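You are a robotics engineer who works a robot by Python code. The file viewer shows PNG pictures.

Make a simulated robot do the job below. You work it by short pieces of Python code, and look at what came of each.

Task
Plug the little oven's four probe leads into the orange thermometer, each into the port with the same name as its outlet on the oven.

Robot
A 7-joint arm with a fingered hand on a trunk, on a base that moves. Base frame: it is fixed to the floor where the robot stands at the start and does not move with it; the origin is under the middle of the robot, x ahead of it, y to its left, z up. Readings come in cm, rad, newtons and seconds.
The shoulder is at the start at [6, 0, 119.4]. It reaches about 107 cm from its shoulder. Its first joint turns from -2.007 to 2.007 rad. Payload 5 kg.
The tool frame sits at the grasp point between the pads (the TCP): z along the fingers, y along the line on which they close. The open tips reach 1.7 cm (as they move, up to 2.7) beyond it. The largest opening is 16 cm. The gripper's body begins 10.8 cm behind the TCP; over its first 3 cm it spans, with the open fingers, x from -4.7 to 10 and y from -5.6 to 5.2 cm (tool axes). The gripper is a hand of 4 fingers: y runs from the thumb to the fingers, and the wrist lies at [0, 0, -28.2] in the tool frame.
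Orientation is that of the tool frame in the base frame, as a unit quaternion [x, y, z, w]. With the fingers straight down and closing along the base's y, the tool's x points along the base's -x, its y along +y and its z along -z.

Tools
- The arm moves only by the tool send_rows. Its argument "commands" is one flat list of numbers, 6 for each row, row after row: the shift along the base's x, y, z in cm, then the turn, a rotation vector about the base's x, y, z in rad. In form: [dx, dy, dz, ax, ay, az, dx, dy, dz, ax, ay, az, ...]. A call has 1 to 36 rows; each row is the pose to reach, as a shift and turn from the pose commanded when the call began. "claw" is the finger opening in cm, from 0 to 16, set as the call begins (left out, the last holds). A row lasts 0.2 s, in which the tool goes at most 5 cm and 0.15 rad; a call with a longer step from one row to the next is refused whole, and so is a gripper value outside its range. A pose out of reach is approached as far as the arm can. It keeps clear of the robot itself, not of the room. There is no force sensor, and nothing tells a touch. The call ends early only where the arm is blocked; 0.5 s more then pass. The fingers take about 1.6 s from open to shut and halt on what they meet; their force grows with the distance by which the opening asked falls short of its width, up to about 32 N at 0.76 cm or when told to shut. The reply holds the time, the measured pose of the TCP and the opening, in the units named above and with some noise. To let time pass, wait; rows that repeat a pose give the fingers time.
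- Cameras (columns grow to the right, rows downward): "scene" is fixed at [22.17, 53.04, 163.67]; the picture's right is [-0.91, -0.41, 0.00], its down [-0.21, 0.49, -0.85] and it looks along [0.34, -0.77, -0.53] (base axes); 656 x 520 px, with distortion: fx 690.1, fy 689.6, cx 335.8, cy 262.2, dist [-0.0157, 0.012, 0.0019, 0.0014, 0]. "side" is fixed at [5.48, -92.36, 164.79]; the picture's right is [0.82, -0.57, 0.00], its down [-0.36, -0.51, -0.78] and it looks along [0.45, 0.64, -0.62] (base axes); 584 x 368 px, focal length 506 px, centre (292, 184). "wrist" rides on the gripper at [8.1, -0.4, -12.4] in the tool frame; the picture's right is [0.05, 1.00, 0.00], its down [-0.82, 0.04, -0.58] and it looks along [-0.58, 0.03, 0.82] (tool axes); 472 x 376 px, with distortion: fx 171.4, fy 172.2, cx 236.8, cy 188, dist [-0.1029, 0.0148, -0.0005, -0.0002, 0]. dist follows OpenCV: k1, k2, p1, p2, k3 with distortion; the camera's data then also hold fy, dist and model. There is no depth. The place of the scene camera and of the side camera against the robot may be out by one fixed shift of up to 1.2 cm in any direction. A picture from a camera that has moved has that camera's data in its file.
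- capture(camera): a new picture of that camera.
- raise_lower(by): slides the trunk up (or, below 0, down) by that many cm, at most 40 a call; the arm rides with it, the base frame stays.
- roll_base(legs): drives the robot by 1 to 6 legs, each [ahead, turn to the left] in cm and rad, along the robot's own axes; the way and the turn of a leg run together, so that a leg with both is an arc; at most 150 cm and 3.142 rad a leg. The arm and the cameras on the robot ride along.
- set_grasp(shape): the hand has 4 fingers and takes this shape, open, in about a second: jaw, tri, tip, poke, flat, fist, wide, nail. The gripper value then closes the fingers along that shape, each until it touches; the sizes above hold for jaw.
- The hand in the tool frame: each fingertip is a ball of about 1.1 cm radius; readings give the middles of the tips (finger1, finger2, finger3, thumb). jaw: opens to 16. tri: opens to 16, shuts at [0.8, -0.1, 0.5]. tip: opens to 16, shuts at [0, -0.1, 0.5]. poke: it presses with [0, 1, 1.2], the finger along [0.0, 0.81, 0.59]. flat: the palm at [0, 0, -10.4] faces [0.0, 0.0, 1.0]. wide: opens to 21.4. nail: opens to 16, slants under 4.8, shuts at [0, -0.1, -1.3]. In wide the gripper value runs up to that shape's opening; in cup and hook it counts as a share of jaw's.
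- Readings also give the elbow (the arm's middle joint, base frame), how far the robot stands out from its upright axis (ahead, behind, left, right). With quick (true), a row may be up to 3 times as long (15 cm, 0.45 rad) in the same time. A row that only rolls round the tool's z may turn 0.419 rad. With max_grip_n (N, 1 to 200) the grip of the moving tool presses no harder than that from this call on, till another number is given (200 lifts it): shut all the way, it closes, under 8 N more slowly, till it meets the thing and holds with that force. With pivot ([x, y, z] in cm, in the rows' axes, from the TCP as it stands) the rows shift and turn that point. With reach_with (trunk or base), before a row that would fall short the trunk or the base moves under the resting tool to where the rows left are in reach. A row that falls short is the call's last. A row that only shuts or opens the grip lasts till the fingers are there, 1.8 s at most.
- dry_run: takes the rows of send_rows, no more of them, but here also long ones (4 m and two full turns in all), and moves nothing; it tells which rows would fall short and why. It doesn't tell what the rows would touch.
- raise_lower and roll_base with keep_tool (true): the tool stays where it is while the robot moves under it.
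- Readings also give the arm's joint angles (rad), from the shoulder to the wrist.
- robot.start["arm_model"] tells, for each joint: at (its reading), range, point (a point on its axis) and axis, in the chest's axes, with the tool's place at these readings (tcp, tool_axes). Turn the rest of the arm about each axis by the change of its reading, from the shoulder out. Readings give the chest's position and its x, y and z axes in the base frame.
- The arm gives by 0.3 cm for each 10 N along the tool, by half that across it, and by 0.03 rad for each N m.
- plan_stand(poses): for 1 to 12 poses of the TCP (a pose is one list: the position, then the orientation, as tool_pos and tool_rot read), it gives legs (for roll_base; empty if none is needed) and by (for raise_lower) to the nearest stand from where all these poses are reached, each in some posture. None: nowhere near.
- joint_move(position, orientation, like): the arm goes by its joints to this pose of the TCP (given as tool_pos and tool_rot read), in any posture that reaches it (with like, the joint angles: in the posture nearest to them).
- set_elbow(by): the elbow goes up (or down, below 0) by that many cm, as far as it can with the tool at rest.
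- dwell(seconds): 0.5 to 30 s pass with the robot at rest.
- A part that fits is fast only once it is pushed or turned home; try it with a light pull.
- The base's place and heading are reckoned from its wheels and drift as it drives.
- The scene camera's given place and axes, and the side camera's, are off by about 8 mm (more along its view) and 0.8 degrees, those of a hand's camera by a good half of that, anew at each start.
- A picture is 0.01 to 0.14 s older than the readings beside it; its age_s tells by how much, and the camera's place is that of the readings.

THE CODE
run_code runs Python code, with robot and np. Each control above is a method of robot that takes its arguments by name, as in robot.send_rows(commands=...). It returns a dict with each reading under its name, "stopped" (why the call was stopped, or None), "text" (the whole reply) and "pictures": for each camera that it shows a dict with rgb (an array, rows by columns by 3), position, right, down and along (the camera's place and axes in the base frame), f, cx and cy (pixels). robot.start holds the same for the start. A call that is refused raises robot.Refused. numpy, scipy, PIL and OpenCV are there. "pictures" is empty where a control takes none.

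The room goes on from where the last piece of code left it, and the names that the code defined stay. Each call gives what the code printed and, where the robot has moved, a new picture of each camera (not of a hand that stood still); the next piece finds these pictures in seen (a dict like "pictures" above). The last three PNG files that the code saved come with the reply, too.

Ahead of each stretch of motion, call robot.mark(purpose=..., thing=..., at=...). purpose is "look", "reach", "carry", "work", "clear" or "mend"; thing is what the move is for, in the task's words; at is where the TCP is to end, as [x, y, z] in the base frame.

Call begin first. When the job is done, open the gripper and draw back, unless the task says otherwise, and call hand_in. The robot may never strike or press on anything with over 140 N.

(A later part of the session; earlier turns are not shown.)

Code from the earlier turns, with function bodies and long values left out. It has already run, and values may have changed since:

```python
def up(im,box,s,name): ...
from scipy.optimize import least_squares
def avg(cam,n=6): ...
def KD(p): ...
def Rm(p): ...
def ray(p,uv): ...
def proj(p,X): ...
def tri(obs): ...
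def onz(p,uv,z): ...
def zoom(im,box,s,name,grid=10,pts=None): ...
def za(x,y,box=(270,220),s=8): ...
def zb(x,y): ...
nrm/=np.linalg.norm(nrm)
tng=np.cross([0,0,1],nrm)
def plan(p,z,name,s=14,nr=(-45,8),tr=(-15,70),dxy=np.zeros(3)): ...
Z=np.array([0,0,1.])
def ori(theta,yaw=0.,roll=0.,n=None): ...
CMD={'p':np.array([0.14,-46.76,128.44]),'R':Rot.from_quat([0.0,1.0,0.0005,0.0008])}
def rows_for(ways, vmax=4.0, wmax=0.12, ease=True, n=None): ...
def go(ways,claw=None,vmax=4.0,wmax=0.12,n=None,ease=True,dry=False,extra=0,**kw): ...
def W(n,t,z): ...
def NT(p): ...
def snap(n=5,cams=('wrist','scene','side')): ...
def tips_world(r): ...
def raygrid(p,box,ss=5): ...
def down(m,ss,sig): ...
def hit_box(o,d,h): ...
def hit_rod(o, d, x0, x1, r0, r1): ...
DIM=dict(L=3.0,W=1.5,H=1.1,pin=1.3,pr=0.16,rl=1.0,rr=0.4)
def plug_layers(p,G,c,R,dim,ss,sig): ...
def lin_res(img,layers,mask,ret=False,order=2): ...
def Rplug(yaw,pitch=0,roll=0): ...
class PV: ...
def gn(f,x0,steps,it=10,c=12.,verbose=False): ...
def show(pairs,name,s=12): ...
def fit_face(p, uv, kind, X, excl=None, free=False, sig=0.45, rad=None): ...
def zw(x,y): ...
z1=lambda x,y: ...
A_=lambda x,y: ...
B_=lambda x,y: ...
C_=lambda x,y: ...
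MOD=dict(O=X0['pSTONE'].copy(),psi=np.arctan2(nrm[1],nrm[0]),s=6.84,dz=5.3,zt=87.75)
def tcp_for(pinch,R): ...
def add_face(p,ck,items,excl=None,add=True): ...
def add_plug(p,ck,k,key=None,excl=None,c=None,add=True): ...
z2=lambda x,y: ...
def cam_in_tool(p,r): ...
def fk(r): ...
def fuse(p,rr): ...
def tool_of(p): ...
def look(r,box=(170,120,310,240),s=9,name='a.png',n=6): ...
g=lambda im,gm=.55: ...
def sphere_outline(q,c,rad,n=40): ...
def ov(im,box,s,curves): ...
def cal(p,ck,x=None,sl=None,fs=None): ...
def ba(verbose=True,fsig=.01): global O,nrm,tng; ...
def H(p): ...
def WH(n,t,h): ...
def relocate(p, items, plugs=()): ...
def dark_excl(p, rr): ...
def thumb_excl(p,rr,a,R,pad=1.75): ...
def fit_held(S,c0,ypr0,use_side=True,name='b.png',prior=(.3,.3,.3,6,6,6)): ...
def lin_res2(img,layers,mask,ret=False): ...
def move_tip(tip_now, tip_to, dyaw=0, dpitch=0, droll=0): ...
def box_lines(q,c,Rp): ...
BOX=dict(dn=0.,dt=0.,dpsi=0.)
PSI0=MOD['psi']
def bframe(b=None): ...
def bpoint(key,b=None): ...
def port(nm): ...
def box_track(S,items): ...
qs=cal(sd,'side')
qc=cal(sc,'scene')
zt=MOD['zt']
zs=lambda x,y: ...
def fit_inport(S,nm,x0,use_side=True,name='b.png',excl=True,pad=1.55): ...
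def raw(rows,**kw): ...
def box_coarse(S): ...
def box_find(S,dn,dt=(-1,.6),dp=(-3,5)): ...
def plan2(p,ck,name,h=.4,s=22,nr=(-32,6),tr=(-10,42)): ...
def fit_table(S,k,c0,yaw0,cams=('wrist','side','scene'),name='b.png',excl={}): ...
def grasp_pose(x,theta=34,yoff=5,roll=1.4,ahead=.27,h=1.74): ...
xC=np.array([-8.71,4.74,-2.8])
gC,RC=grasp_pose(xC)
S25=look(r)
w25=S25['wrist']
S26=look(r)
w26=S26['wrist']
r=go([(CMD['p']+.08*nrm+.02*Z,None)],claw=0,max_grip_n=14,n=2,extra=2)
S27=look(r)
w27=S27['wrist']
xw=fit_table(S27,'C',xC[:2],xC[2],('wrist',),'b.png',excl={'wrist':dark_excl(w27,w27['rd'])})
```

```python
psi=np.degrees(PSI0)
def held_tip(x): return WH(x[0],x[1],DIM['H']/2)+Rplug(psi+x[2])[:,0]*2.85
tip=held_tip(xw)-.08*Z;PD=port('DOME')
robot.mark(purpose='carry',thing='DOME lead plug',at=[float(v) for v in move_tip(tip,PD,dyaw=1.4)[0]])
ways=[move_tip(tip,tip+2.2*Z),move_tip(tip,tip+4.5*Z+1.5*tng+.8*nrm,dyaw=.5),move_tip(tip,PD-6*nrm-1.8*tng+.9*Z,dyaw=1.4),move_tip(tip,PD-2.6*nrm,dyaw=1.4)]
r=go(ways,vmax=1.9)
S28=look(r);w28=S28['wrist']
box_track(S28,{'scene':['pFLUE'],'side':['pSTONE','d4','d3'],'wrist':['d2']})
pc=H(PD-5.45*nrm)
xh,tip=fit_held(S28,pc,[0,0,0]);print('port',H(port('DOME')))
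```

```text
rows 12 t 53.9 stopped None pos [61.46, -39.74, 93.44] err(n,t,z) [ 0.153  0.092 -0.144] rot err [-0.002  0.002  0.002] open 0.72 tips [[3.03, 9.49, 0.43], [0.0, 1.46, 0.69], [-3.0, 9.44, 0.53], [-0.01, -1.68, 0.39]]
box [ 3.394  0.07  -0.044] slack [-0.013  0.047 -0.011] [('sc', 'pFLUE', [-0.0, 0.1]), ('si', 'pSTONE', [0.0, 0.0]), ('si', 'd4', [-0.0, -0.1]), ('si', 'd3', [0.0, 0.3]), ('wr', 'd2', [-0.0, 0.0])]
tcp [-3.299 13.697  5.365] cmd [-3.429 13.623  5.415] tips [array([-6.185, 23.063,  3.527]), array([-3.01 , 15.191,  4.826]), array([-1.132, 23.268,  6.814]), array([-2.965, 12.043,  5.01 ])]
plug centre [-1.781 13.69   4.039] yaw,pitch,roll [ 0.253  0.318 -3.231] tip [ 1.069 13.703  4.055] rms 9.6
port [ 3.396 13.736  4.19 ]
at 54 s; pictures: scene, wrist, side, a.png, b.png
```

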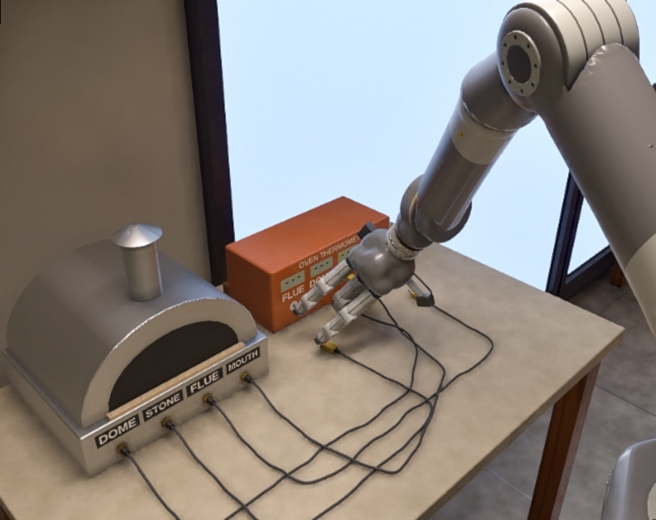

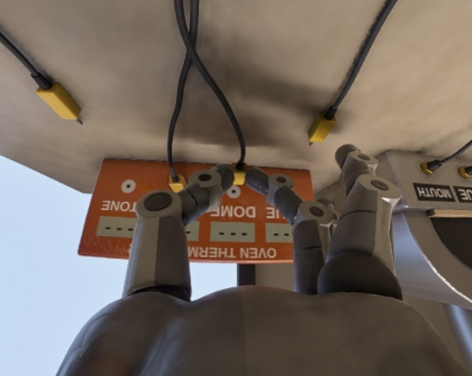

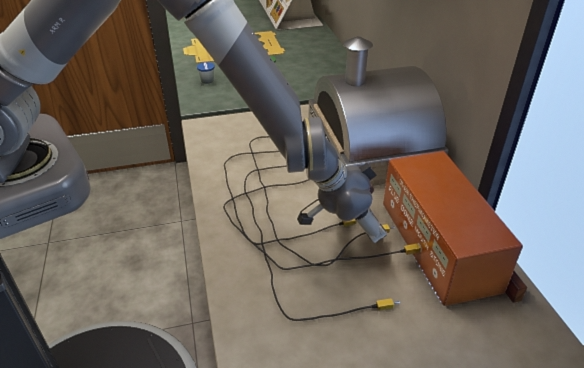

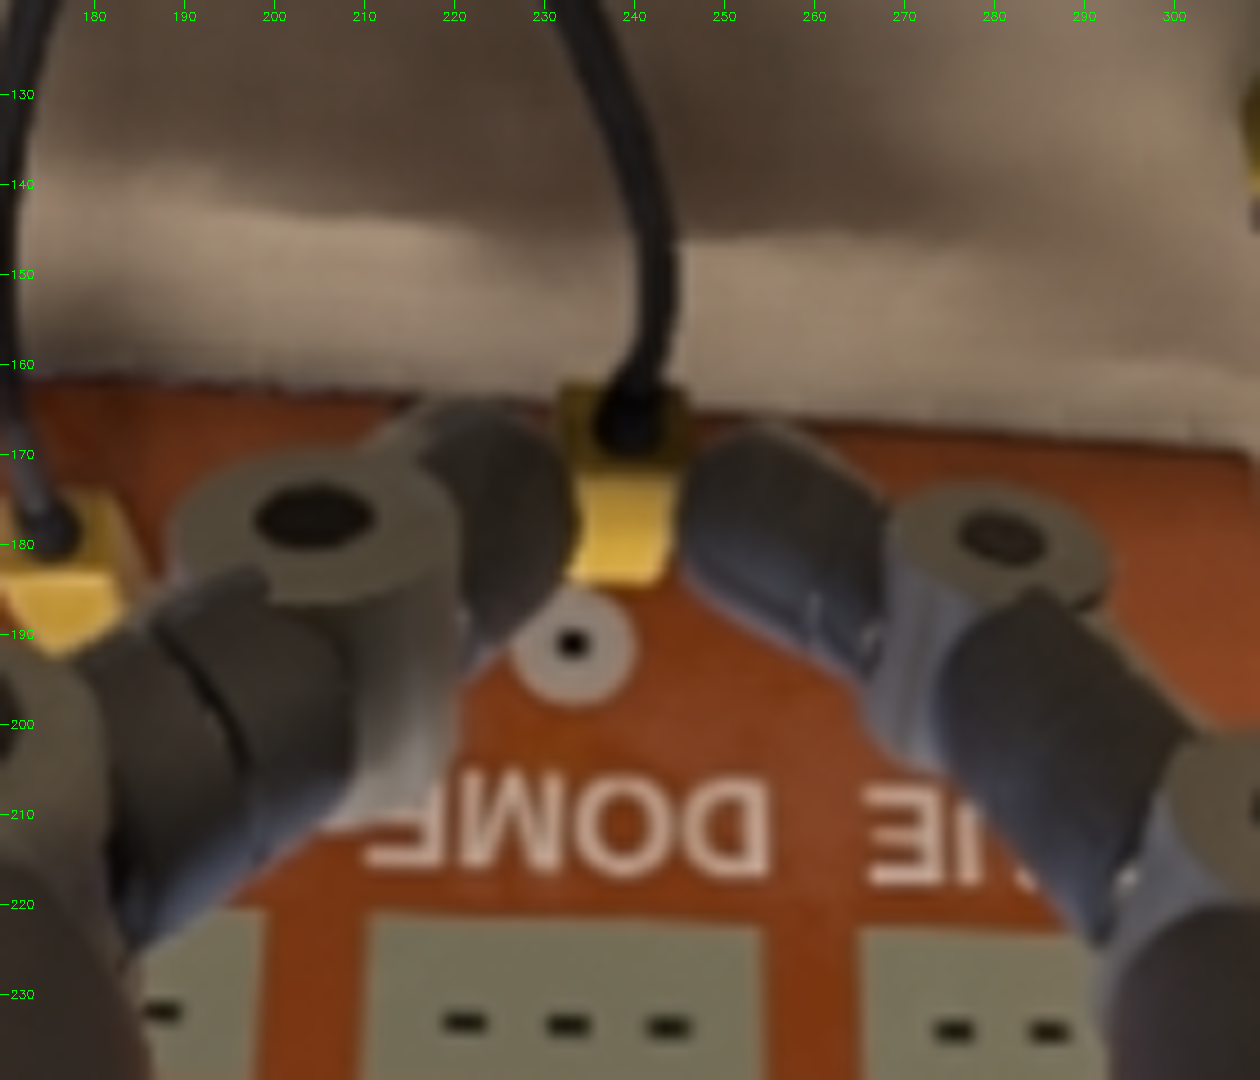

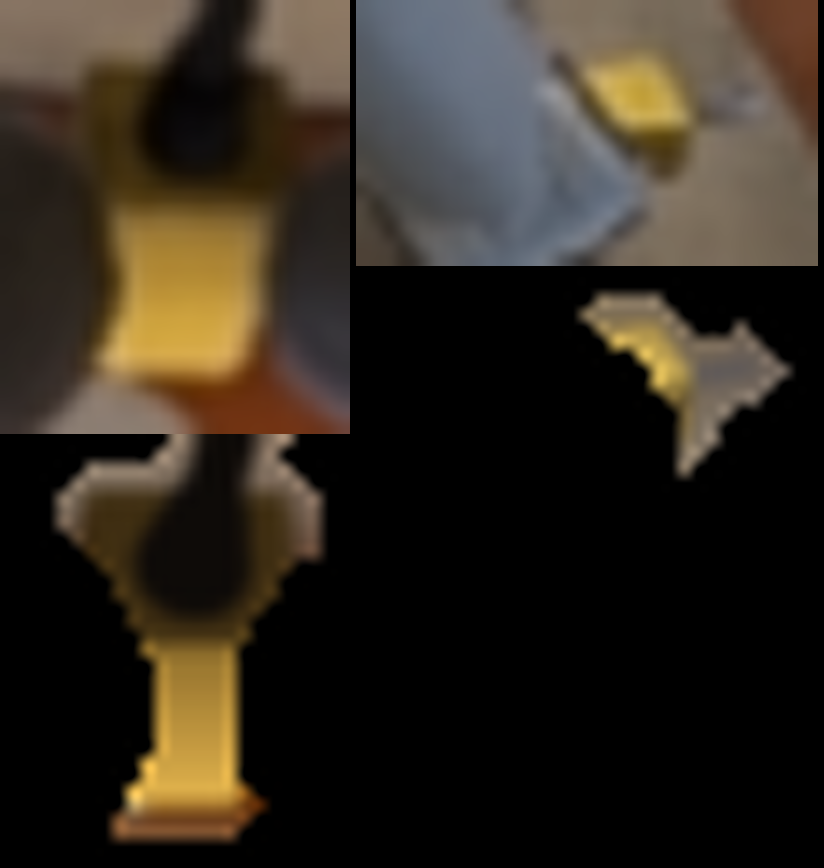

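```python
PD=port('DOME')+.03*Z-.02*tng
robot.mark(purpose='work',thing='DOME lead plug into DOME port',at=[float(v) for v in move_tip(tip,PD+1.35*nrm,dyaw=1)[0]])
r=go([move_tip(tip,PD-1.0*nrm,dyaw=1.0,dpitch=.3),move_tip(tip,PD-.3*nrm,dyaw=1.0,dpitch=.3),move_tip(tip,PD+.6*nrm,dyaw=1.0,dpitch=.3)],vmax=.5)
S29=look(r);w29=S29['wrist']
box_track(S29,{'scene':['pFLUE'],'side':['pSTONE','d4','d3'],'wrist':['d2']})
c,Rp,x=fit_inport(S29,'DOME',[.75,1,0,-2])
```

```text
rows 9 t 56.1 stopped None pos [64.0, -40.79, 93.81] err(n,t,z) [-0.022  0.076  0.084] rot err [0.    0.005 0.001] open 0.79 tips [[3.03, 9.49, 0.43], [0.02, 1.57, 0.61], [-2.99, 9.53, 0.37], [-0.01, -1.68, 0.39]]
box [ 3.413  0.074 -0.107] slack [-0.051  0.027 -0.006] [('sc', 'pFLUE', [0.1, -0.3]), ('si', 'pSTONE', [0.1, 0.0]), ('si', 'd4', [-0.0, -0.1]), ('si', 'd3', [-0.1, -0.1]), ('wr', 'd2', [-0.0, 0.0])]
tcp [-0.513 13.542  5.597] cmd [-0.506 13.558  5.557] tips [array([-3.559, 22.858,  3.761]), array([-0.319, 15.145,  5.116]), array([ 1.384, 23.227,  7.178]), array([-0.15 , 11.894,  5.241])]
gap,yaw,pitch,roll,dt,dz [ 1.047  3.031 -2.11   3.108 -0.01  -0.021] centre [ 0.878 13.601  4.263] rear [-0.619 13.525  4.318] rms 7.3
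at 56 s; pictures: scene, wrist, side, a.png, b.png
```

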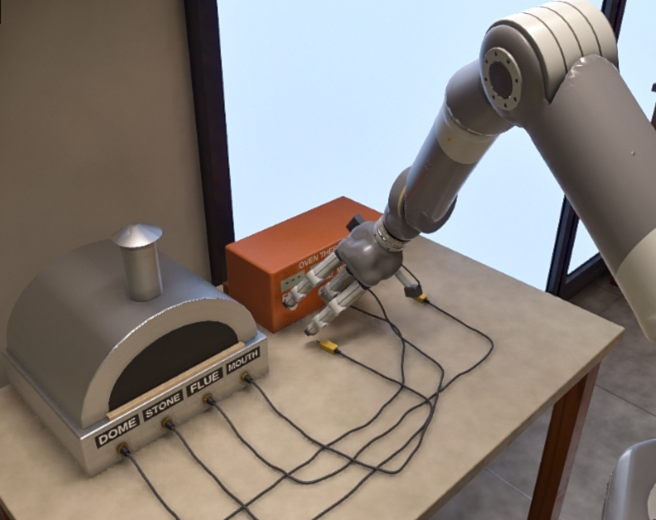

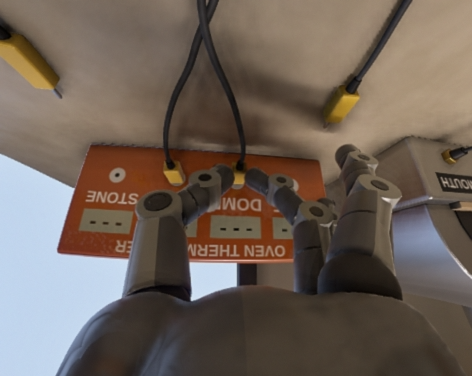

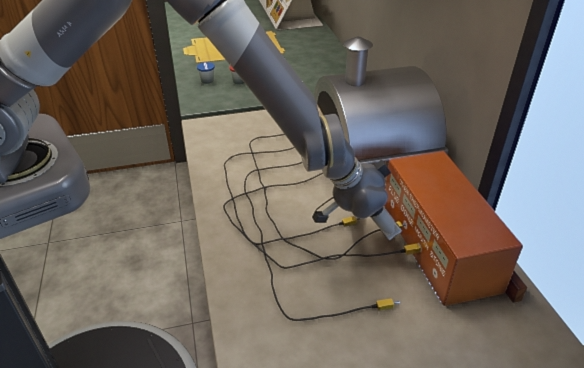

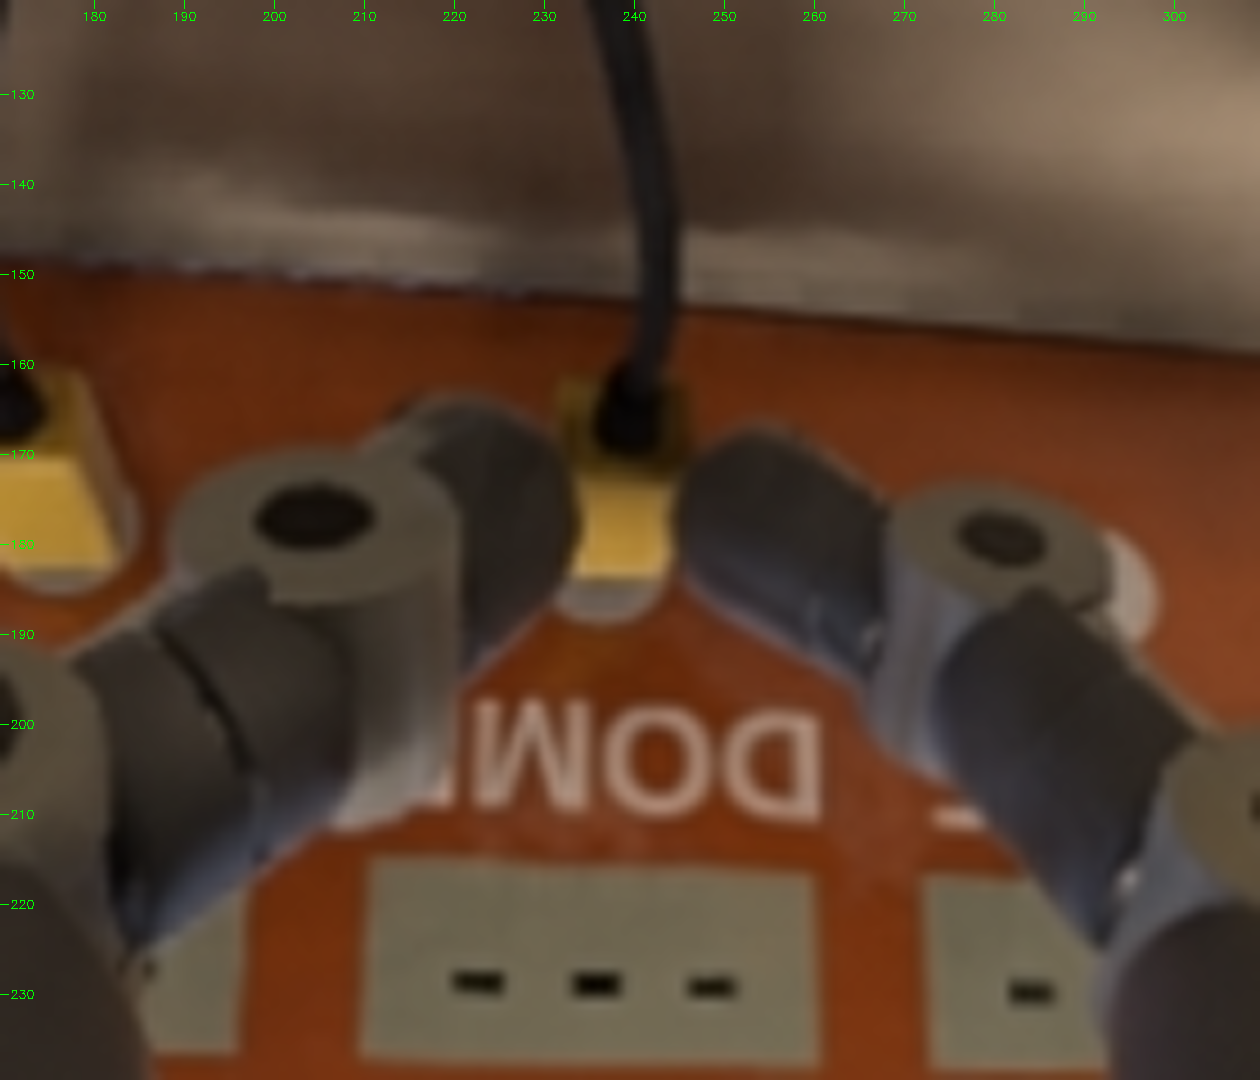

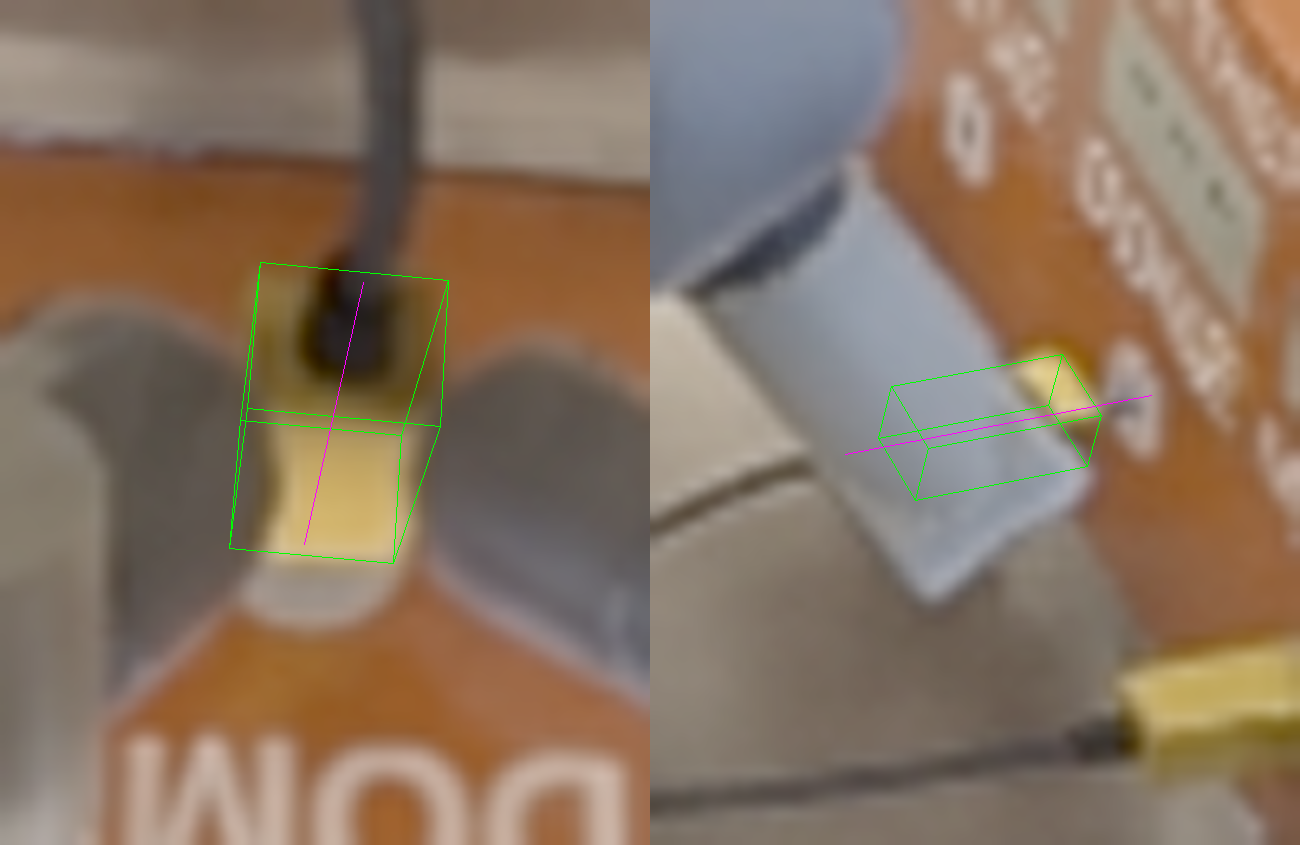

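```python
hole=port('DOME')
ways=[move_tip(hole,hole+k*nrm,dyaw=-1.2*f_,dpitch=1.5*f_) for k,f_ in((0.02,.6),(.1,1),(.85,1))]
r=go(ways,vmax=.25,wmax=.012,max_grip_n=26)
S30=look(r);w30=S30['wrist']
box_track(S30,{'side':['pSTONE','d4','d3'],'wrist':['d2','pSTONE']})
c,Rp,x=fit_inport(S30,'DOME',[.45,1,0,-2])
```

```text
rows 9 t 58.4 stopped None pos [64.76, -41.03, 93.8] err(n,t,z) [-0.039  0.038  0.177] rot err [-0.002 -0.001 -0.001] open 0.01 tips [[2.97, 10.55, 0.01], [-0.03, 0.8, 0.64], [-3.13, 10.65, -0.09], [-0.01, -0.99, 0.42]]
box [ 3.45   0.073 -0.356] slack [-0.066  0.095  0.017] [('si', 'pSTONE', [0.0, 0.0]), ('si', 'd4', [-0.1, -0.1]), ('si', 'd3', [-0.0, 0.0]), ('wr', 'd2', [-0.0, 0.0]), ('wr', 'pSTONE', [0.0, 0.0])]
tcp [ 0.367 13.688  5.669] cmd [ 0.306 13.641  5.454] tips [array([-2.657, 24.111,  4.136]), array([ 0.717, 14.52 ,  5.184]), array([ 2.219, 24.425,  7.791]), array([ 0.679, 12.722,  5.314])]
gap,yaw,pitch,roll,dt,dz [ 0.657  5.212 -2.849  3.861 -0.101  0.012] centre [ 1.324 13.456  4.31 ] rear [-0.169 13.33   4.384] rms 10.1
at 58 s; pictures: scene, wrist, side, a.png, b.png
```

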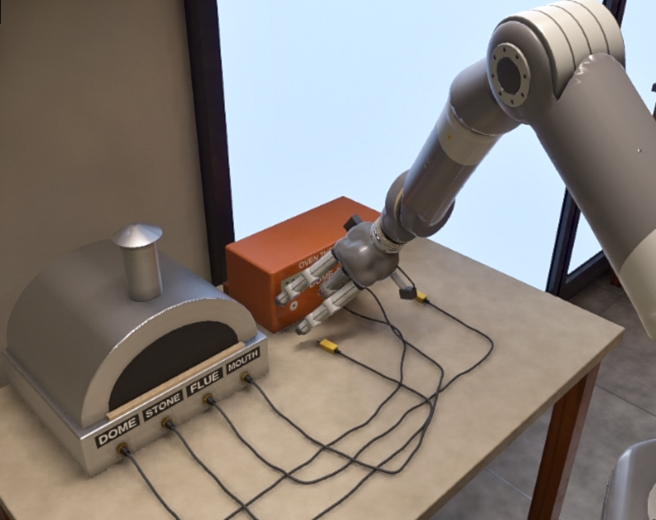

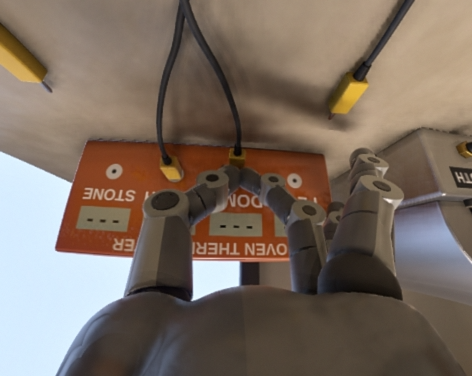

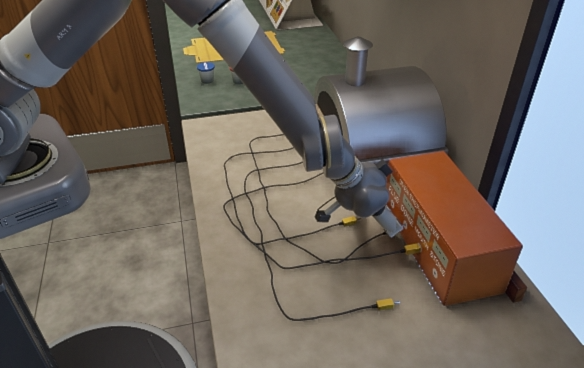

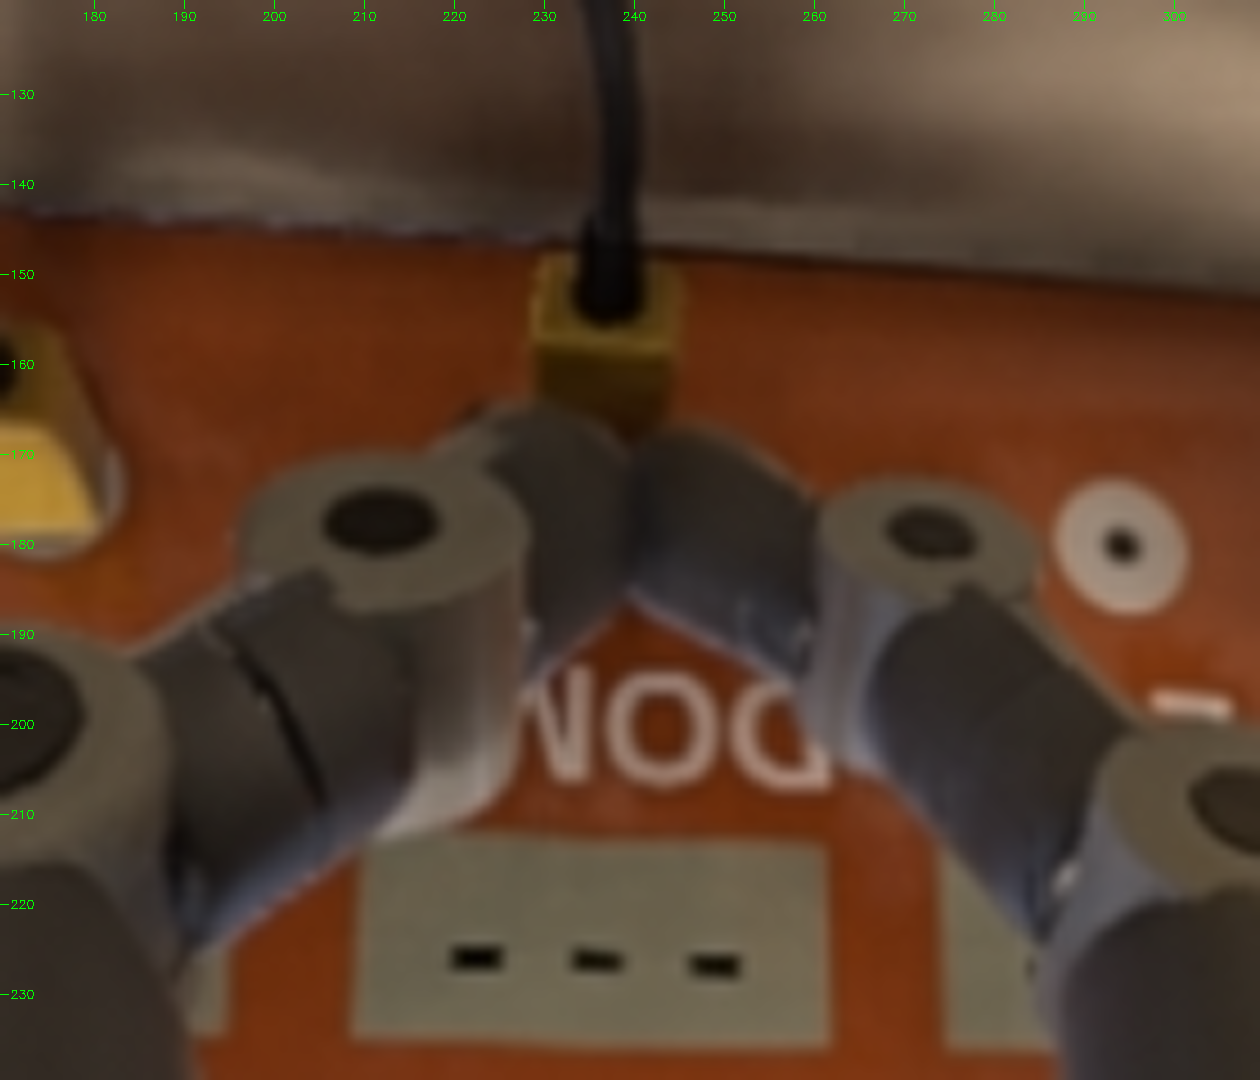

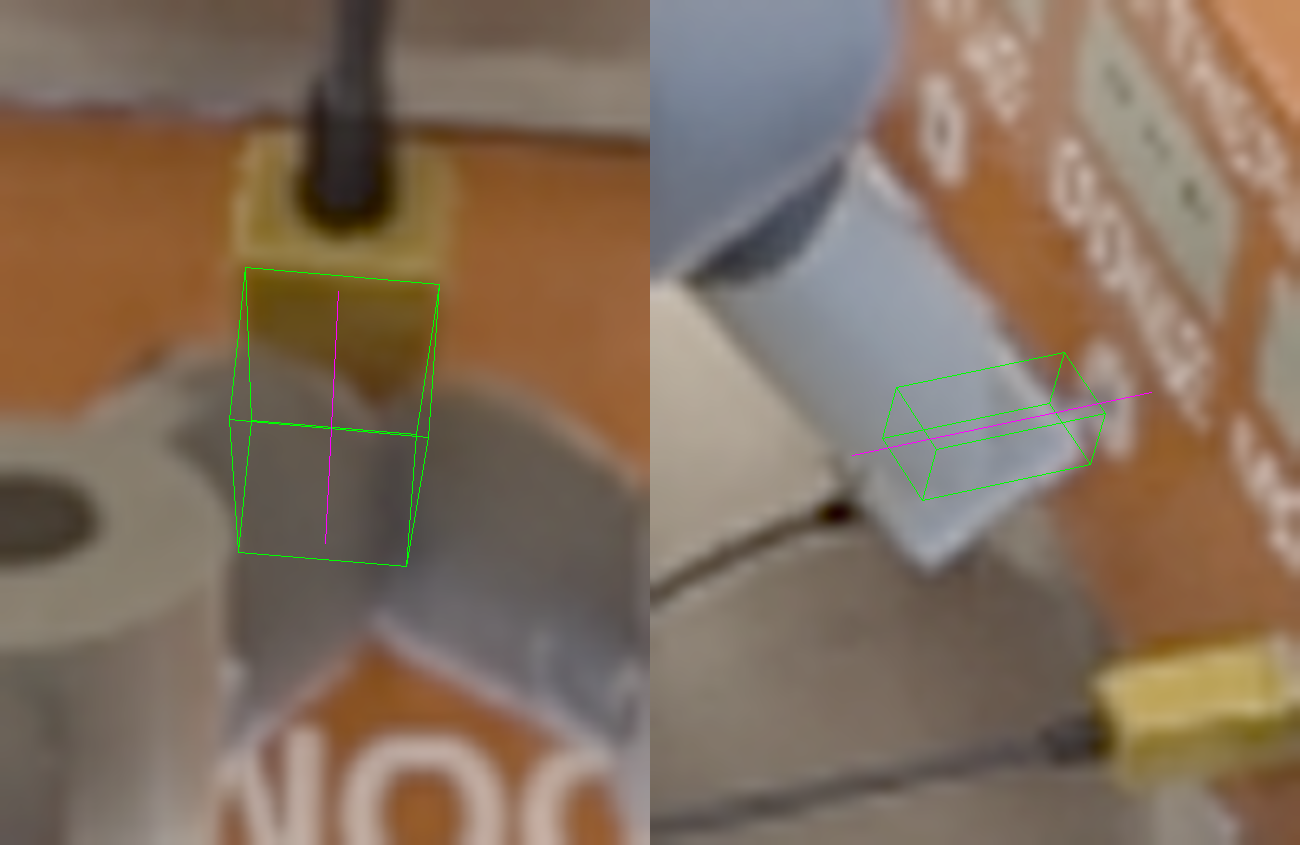

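```python
BOX.update(dn=3.406,dt=.075,dpsi=-.1)
def relocate(p,items):
    obs=[];q=cal(p,'wrist')
    for key in items:
        X=bpoint(key);u,x,e=fit_face(q,proj(q,X)[0],'ring' if key[0]=='p' else 'disp',X,free=True);obs.append((X,u))
    def f(s):
        q=cal(p,'wrist',None,s);return np.r_[((proj(q,[o[0] for o in obs])-[o[1] for o in obs])/.15).ravel(),s[:3]/.07,s[3:]/.001]
    s=least_squares(f,np.zeros(6),x_scale=[.1]*3+[.001]*3,loss='soft_l1');p['slack']=s.x
    a,R=tool_of(p);print('res',f(s.x)[:2*len(obs)]*.15,'tcp',H(a),'cmd',H(CMD['p']),'tips',[H(a+R@np.array(f)) for f in p['rd']['fingertips']])
relocate(w30,['d2','pSTONE','pFLUE','d4'])
c,Rp,x=fit_inport(S30,'DOME',[1.0,3,10,0])
```

```text
res [-0.075 -0.137  0.041  0.023  0.051  0.078 -0.035  0.049] tcp [ 0.358 13.695  5.674] cmd [ 0.306 13.641  5.454] tips [array([-2.666, 24.117,  4.141]), array([ 0.708, 14.527,  5.189]), array([ 2.21 , 24.432,  7.796]), array([ 0.67 , 12.728,  5.319])]
gap,yaw,pitch,roll,dt,dz [ 1.081  4.801 13.567  5.244 -0.056  0.145] centre [ 0.911 13.48   3.73 ] rear [-0.542 13.36   3.378] rms 7.4
at 58 s; pictures: b.png
```

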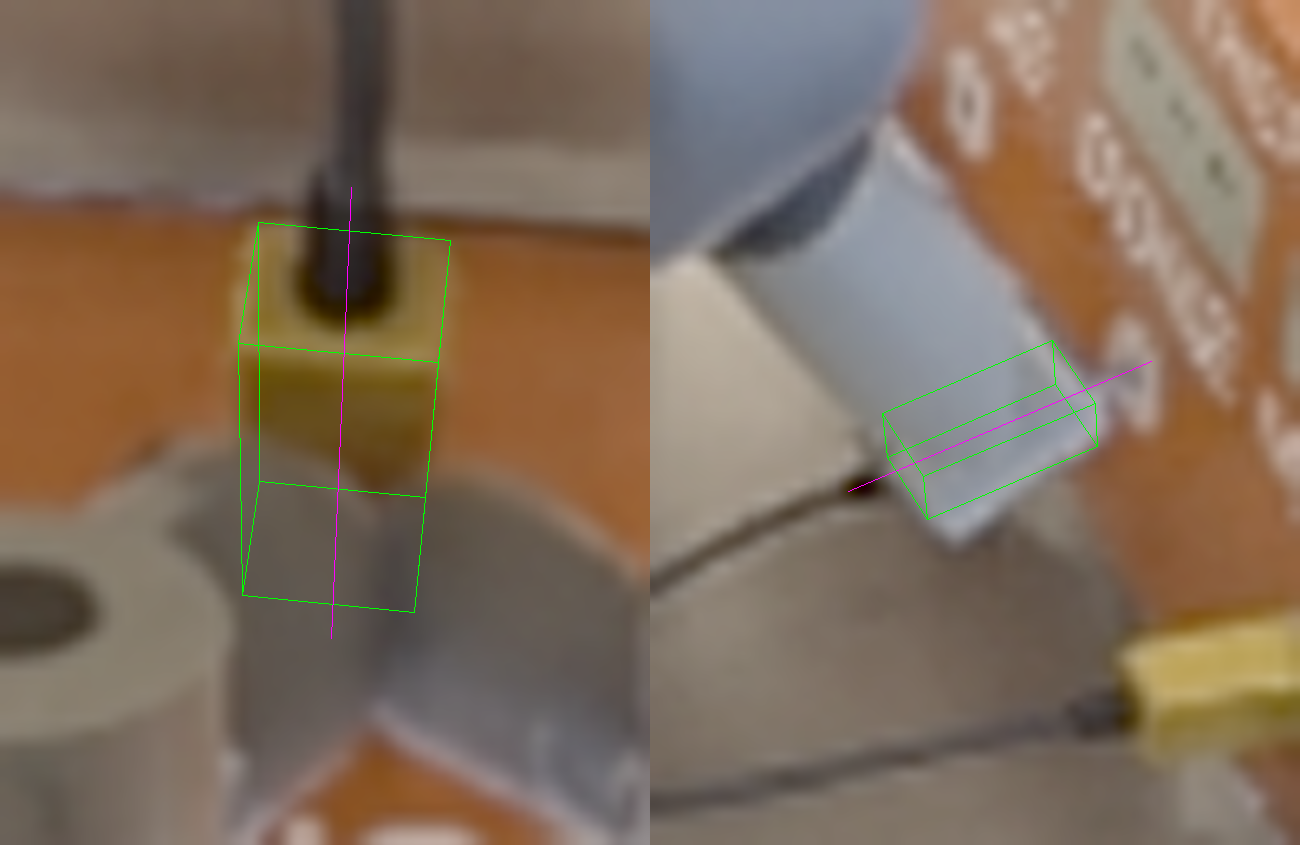

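```python
PINCH=np.array([0,0.0,0.48])
RT=ori(48,8.0,4.0)
ptail=c-Rp[:,0]*1.52+.06*Z
tgt=tcp_for(ptail,RT)
robot.mark(purpose='mend',thing='DOME lead plug',at=[float(v) for v in tgt])
r=go([(CMD['p']-.05*nrm,None)],claw=2.3,n=3)
Rmid=ori(40,5.5,2.5)
r=go([(tcp_for(WH(-.1,13.42,4.5),Rmid),Rmid),(tgt,RT)],vmax=.8,wmax=.08)
S31=look(r);w31=S31['wrist']
relocate(w31,['d2','pSTONE'])
c,Rp,x=fit_inport(S31,'DOME',[1.1,4,13,0])
```

```text
rows 3 t 59.8 stopped None pos [64.78, -41.22, 93.67] err(n,t,z) [ 0.097 -0.133  0.047] rot err [-0.002 -0.003 -0.003] open 2.2 tips [[3.1, 12.38, -1.39], [0.02, 2.19, 0.53], [-2.95, 12.47, -1.46], [-0.12, -2.39, 0.46]]
rows 6 t 61.5 stopped None pos [63.52, -41.15, 91.87] err(n,t,z) [ 0.062 -0.159 -0.053] rot err [0.001 0.003 0.001] open 2.21 tips [[3.1, 12.38, -1.39], [0.02, 2.19, 0.53], [-2.95, 12.47, -1.46], [-0.12, -2.39, 0.46]]
res [ 0.033 -0.096 -0.033  0.148] tcp [-0.857 13.184  3.784] cmd [-0.911 13.287  3.754] tips [array([-5.665, 25.077,  3.276]), array([-0.788, 15.426,  3.565]), array([-1.662, 25.413,  7.802]), array([-0.111, 10.896,  3.399])]
gap,yaw,pitch,roll,dt,dz [ 1.123  3.615  9.688  3.59  -0.043  0.058] centre [ 0.831 13.54   3.807] rear [-0.645 13.45   3.554] rms 10.7
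at 61 s; pictures: scene, wrist, side, a.png, b.png
```

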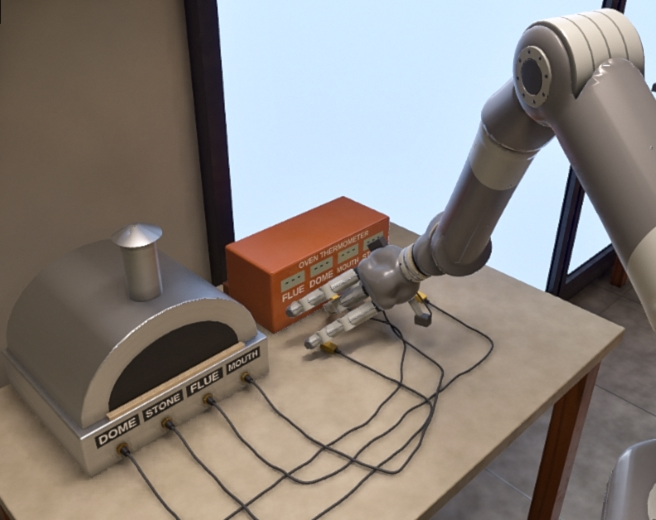

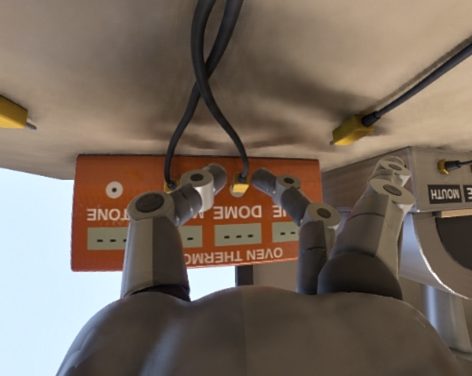

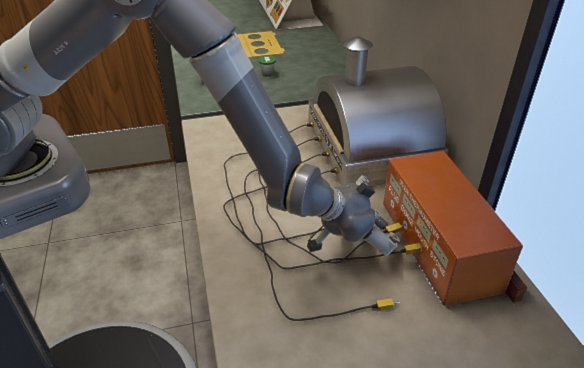

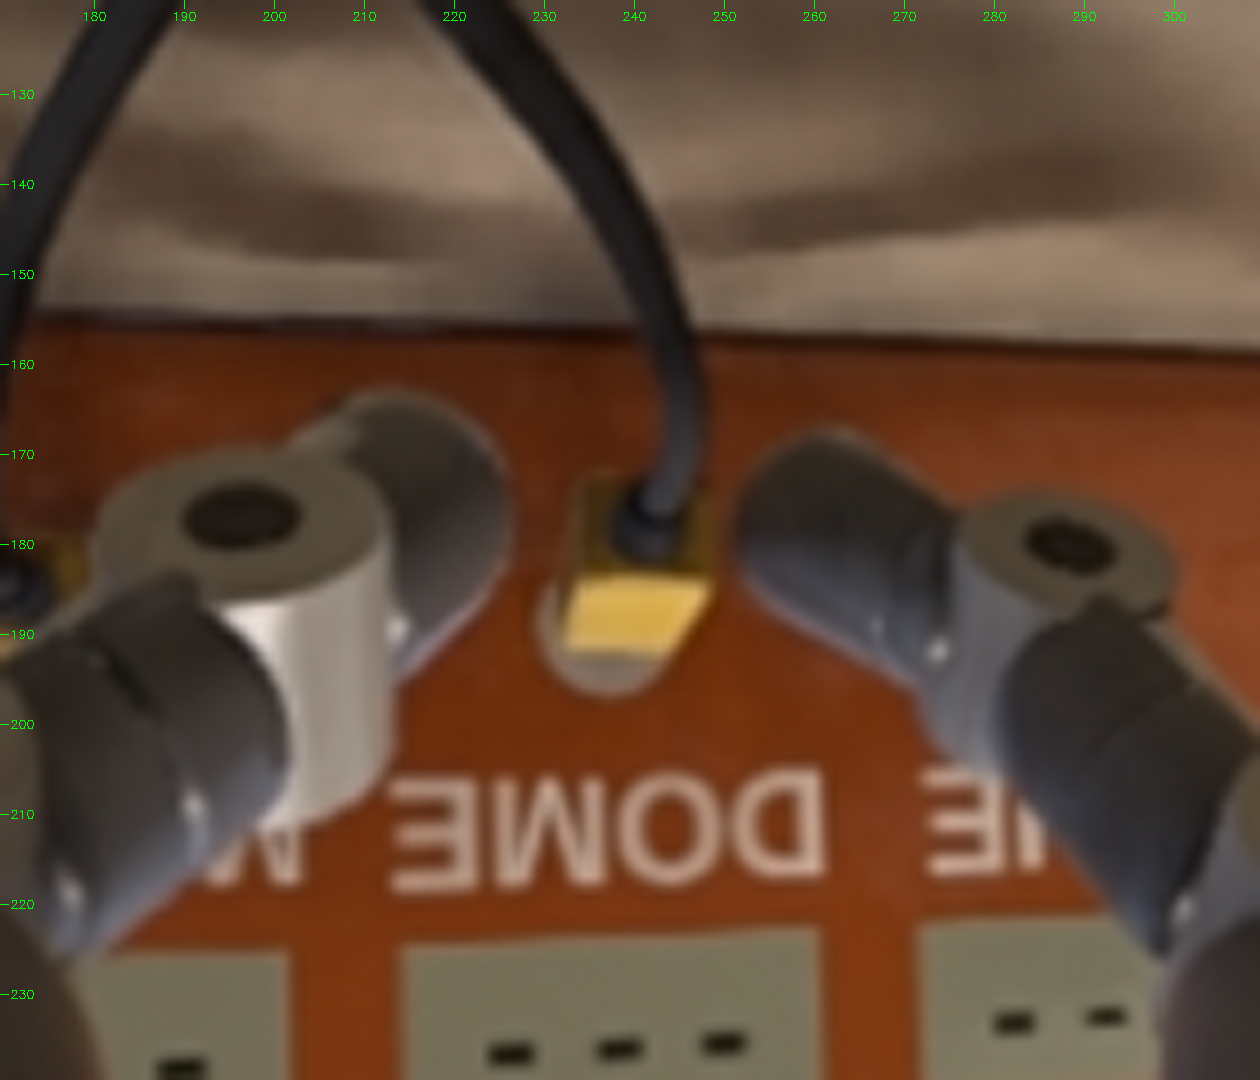

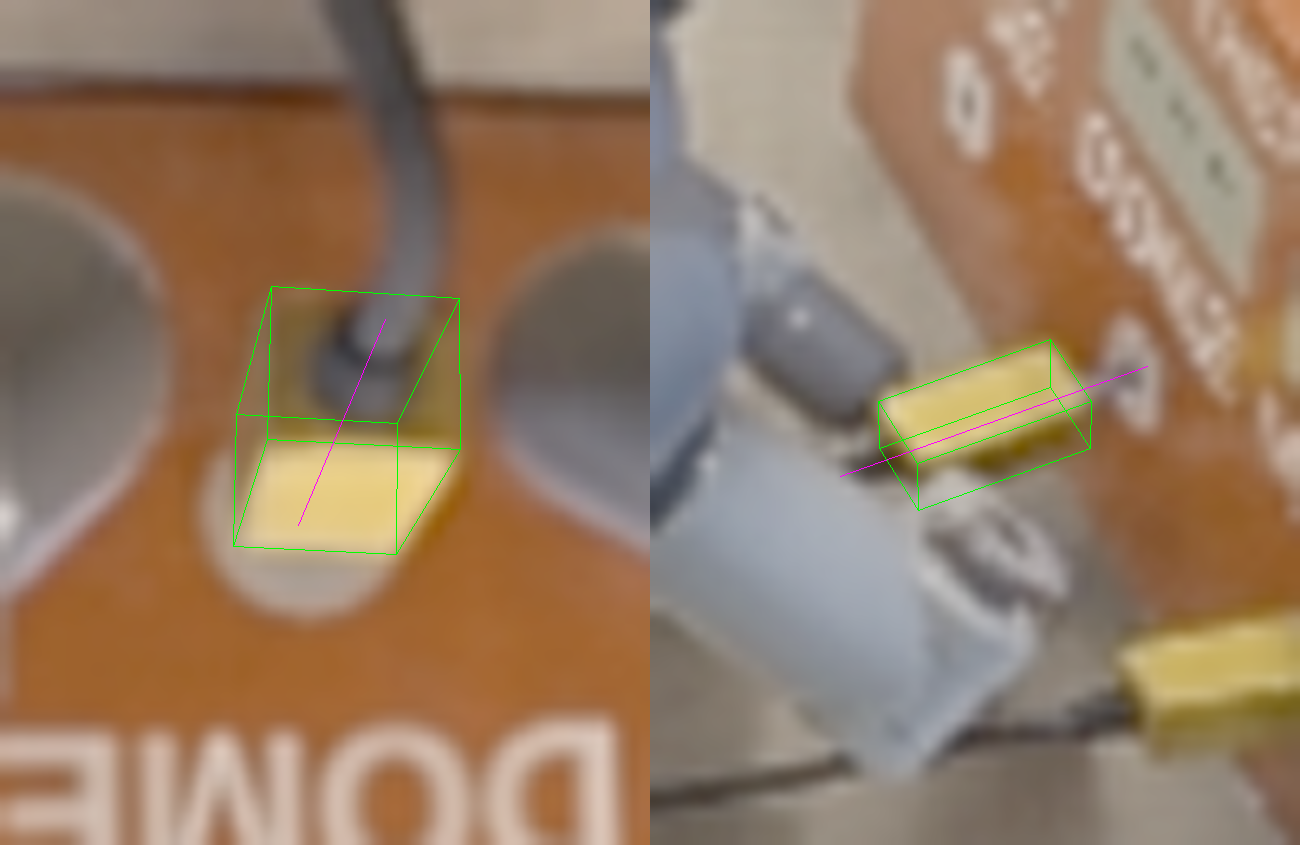

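```python
def pinch_now(w):
    a,R=tool_of(w);return a+R@PINCH
d=(c-Rp[:,0]*1.5)-pinch_now(w31);print(d@nrm,d@tng,d[2])
r=raw([list(d)+[0,0,0]]*4,claw=0,max_grip_n=24)
S32=look(r);w32=S32['wrist']
relocate(w32,['d2','pSTONE'])
c,Rp,x=fit_inport(S32,'DOME',[1.1,4,10,2])
```

```text
-0.13649662525900838 0.1940931329158008 0.09201355551019219
t 62.7 None err [ 0.092  0.013 -0.045] open 1.02 [[2.96, 11.18, -0.42], [-0.01, 1.63, 0.59], [-3.01, 11.49, -0.57], [-0.01, -1.64, 0.45]]
res [-0.011 -0.003 -0.015  0.032] tcp [-0.992 13.409  3.903] cmd [-1.048 13.481  3.846] tips [array([-4.837, 24.267,  2.789]), array([-0.782, 15.108,  3.631]), array([-0.979, 24.797,  7.327]), array([-0.43 , 11.857,  3.493])]
gap,yaw,pitch,roll,dt,dz [ 1.224  1.489  8.487  3.419 -0.048  0.055] centre [ 0.719 13.628  3.843] rear [-0.764 13.592  3.622] rms 12.2
at 63 s; pictures: scene, wrist, side, a.png, b.png
```

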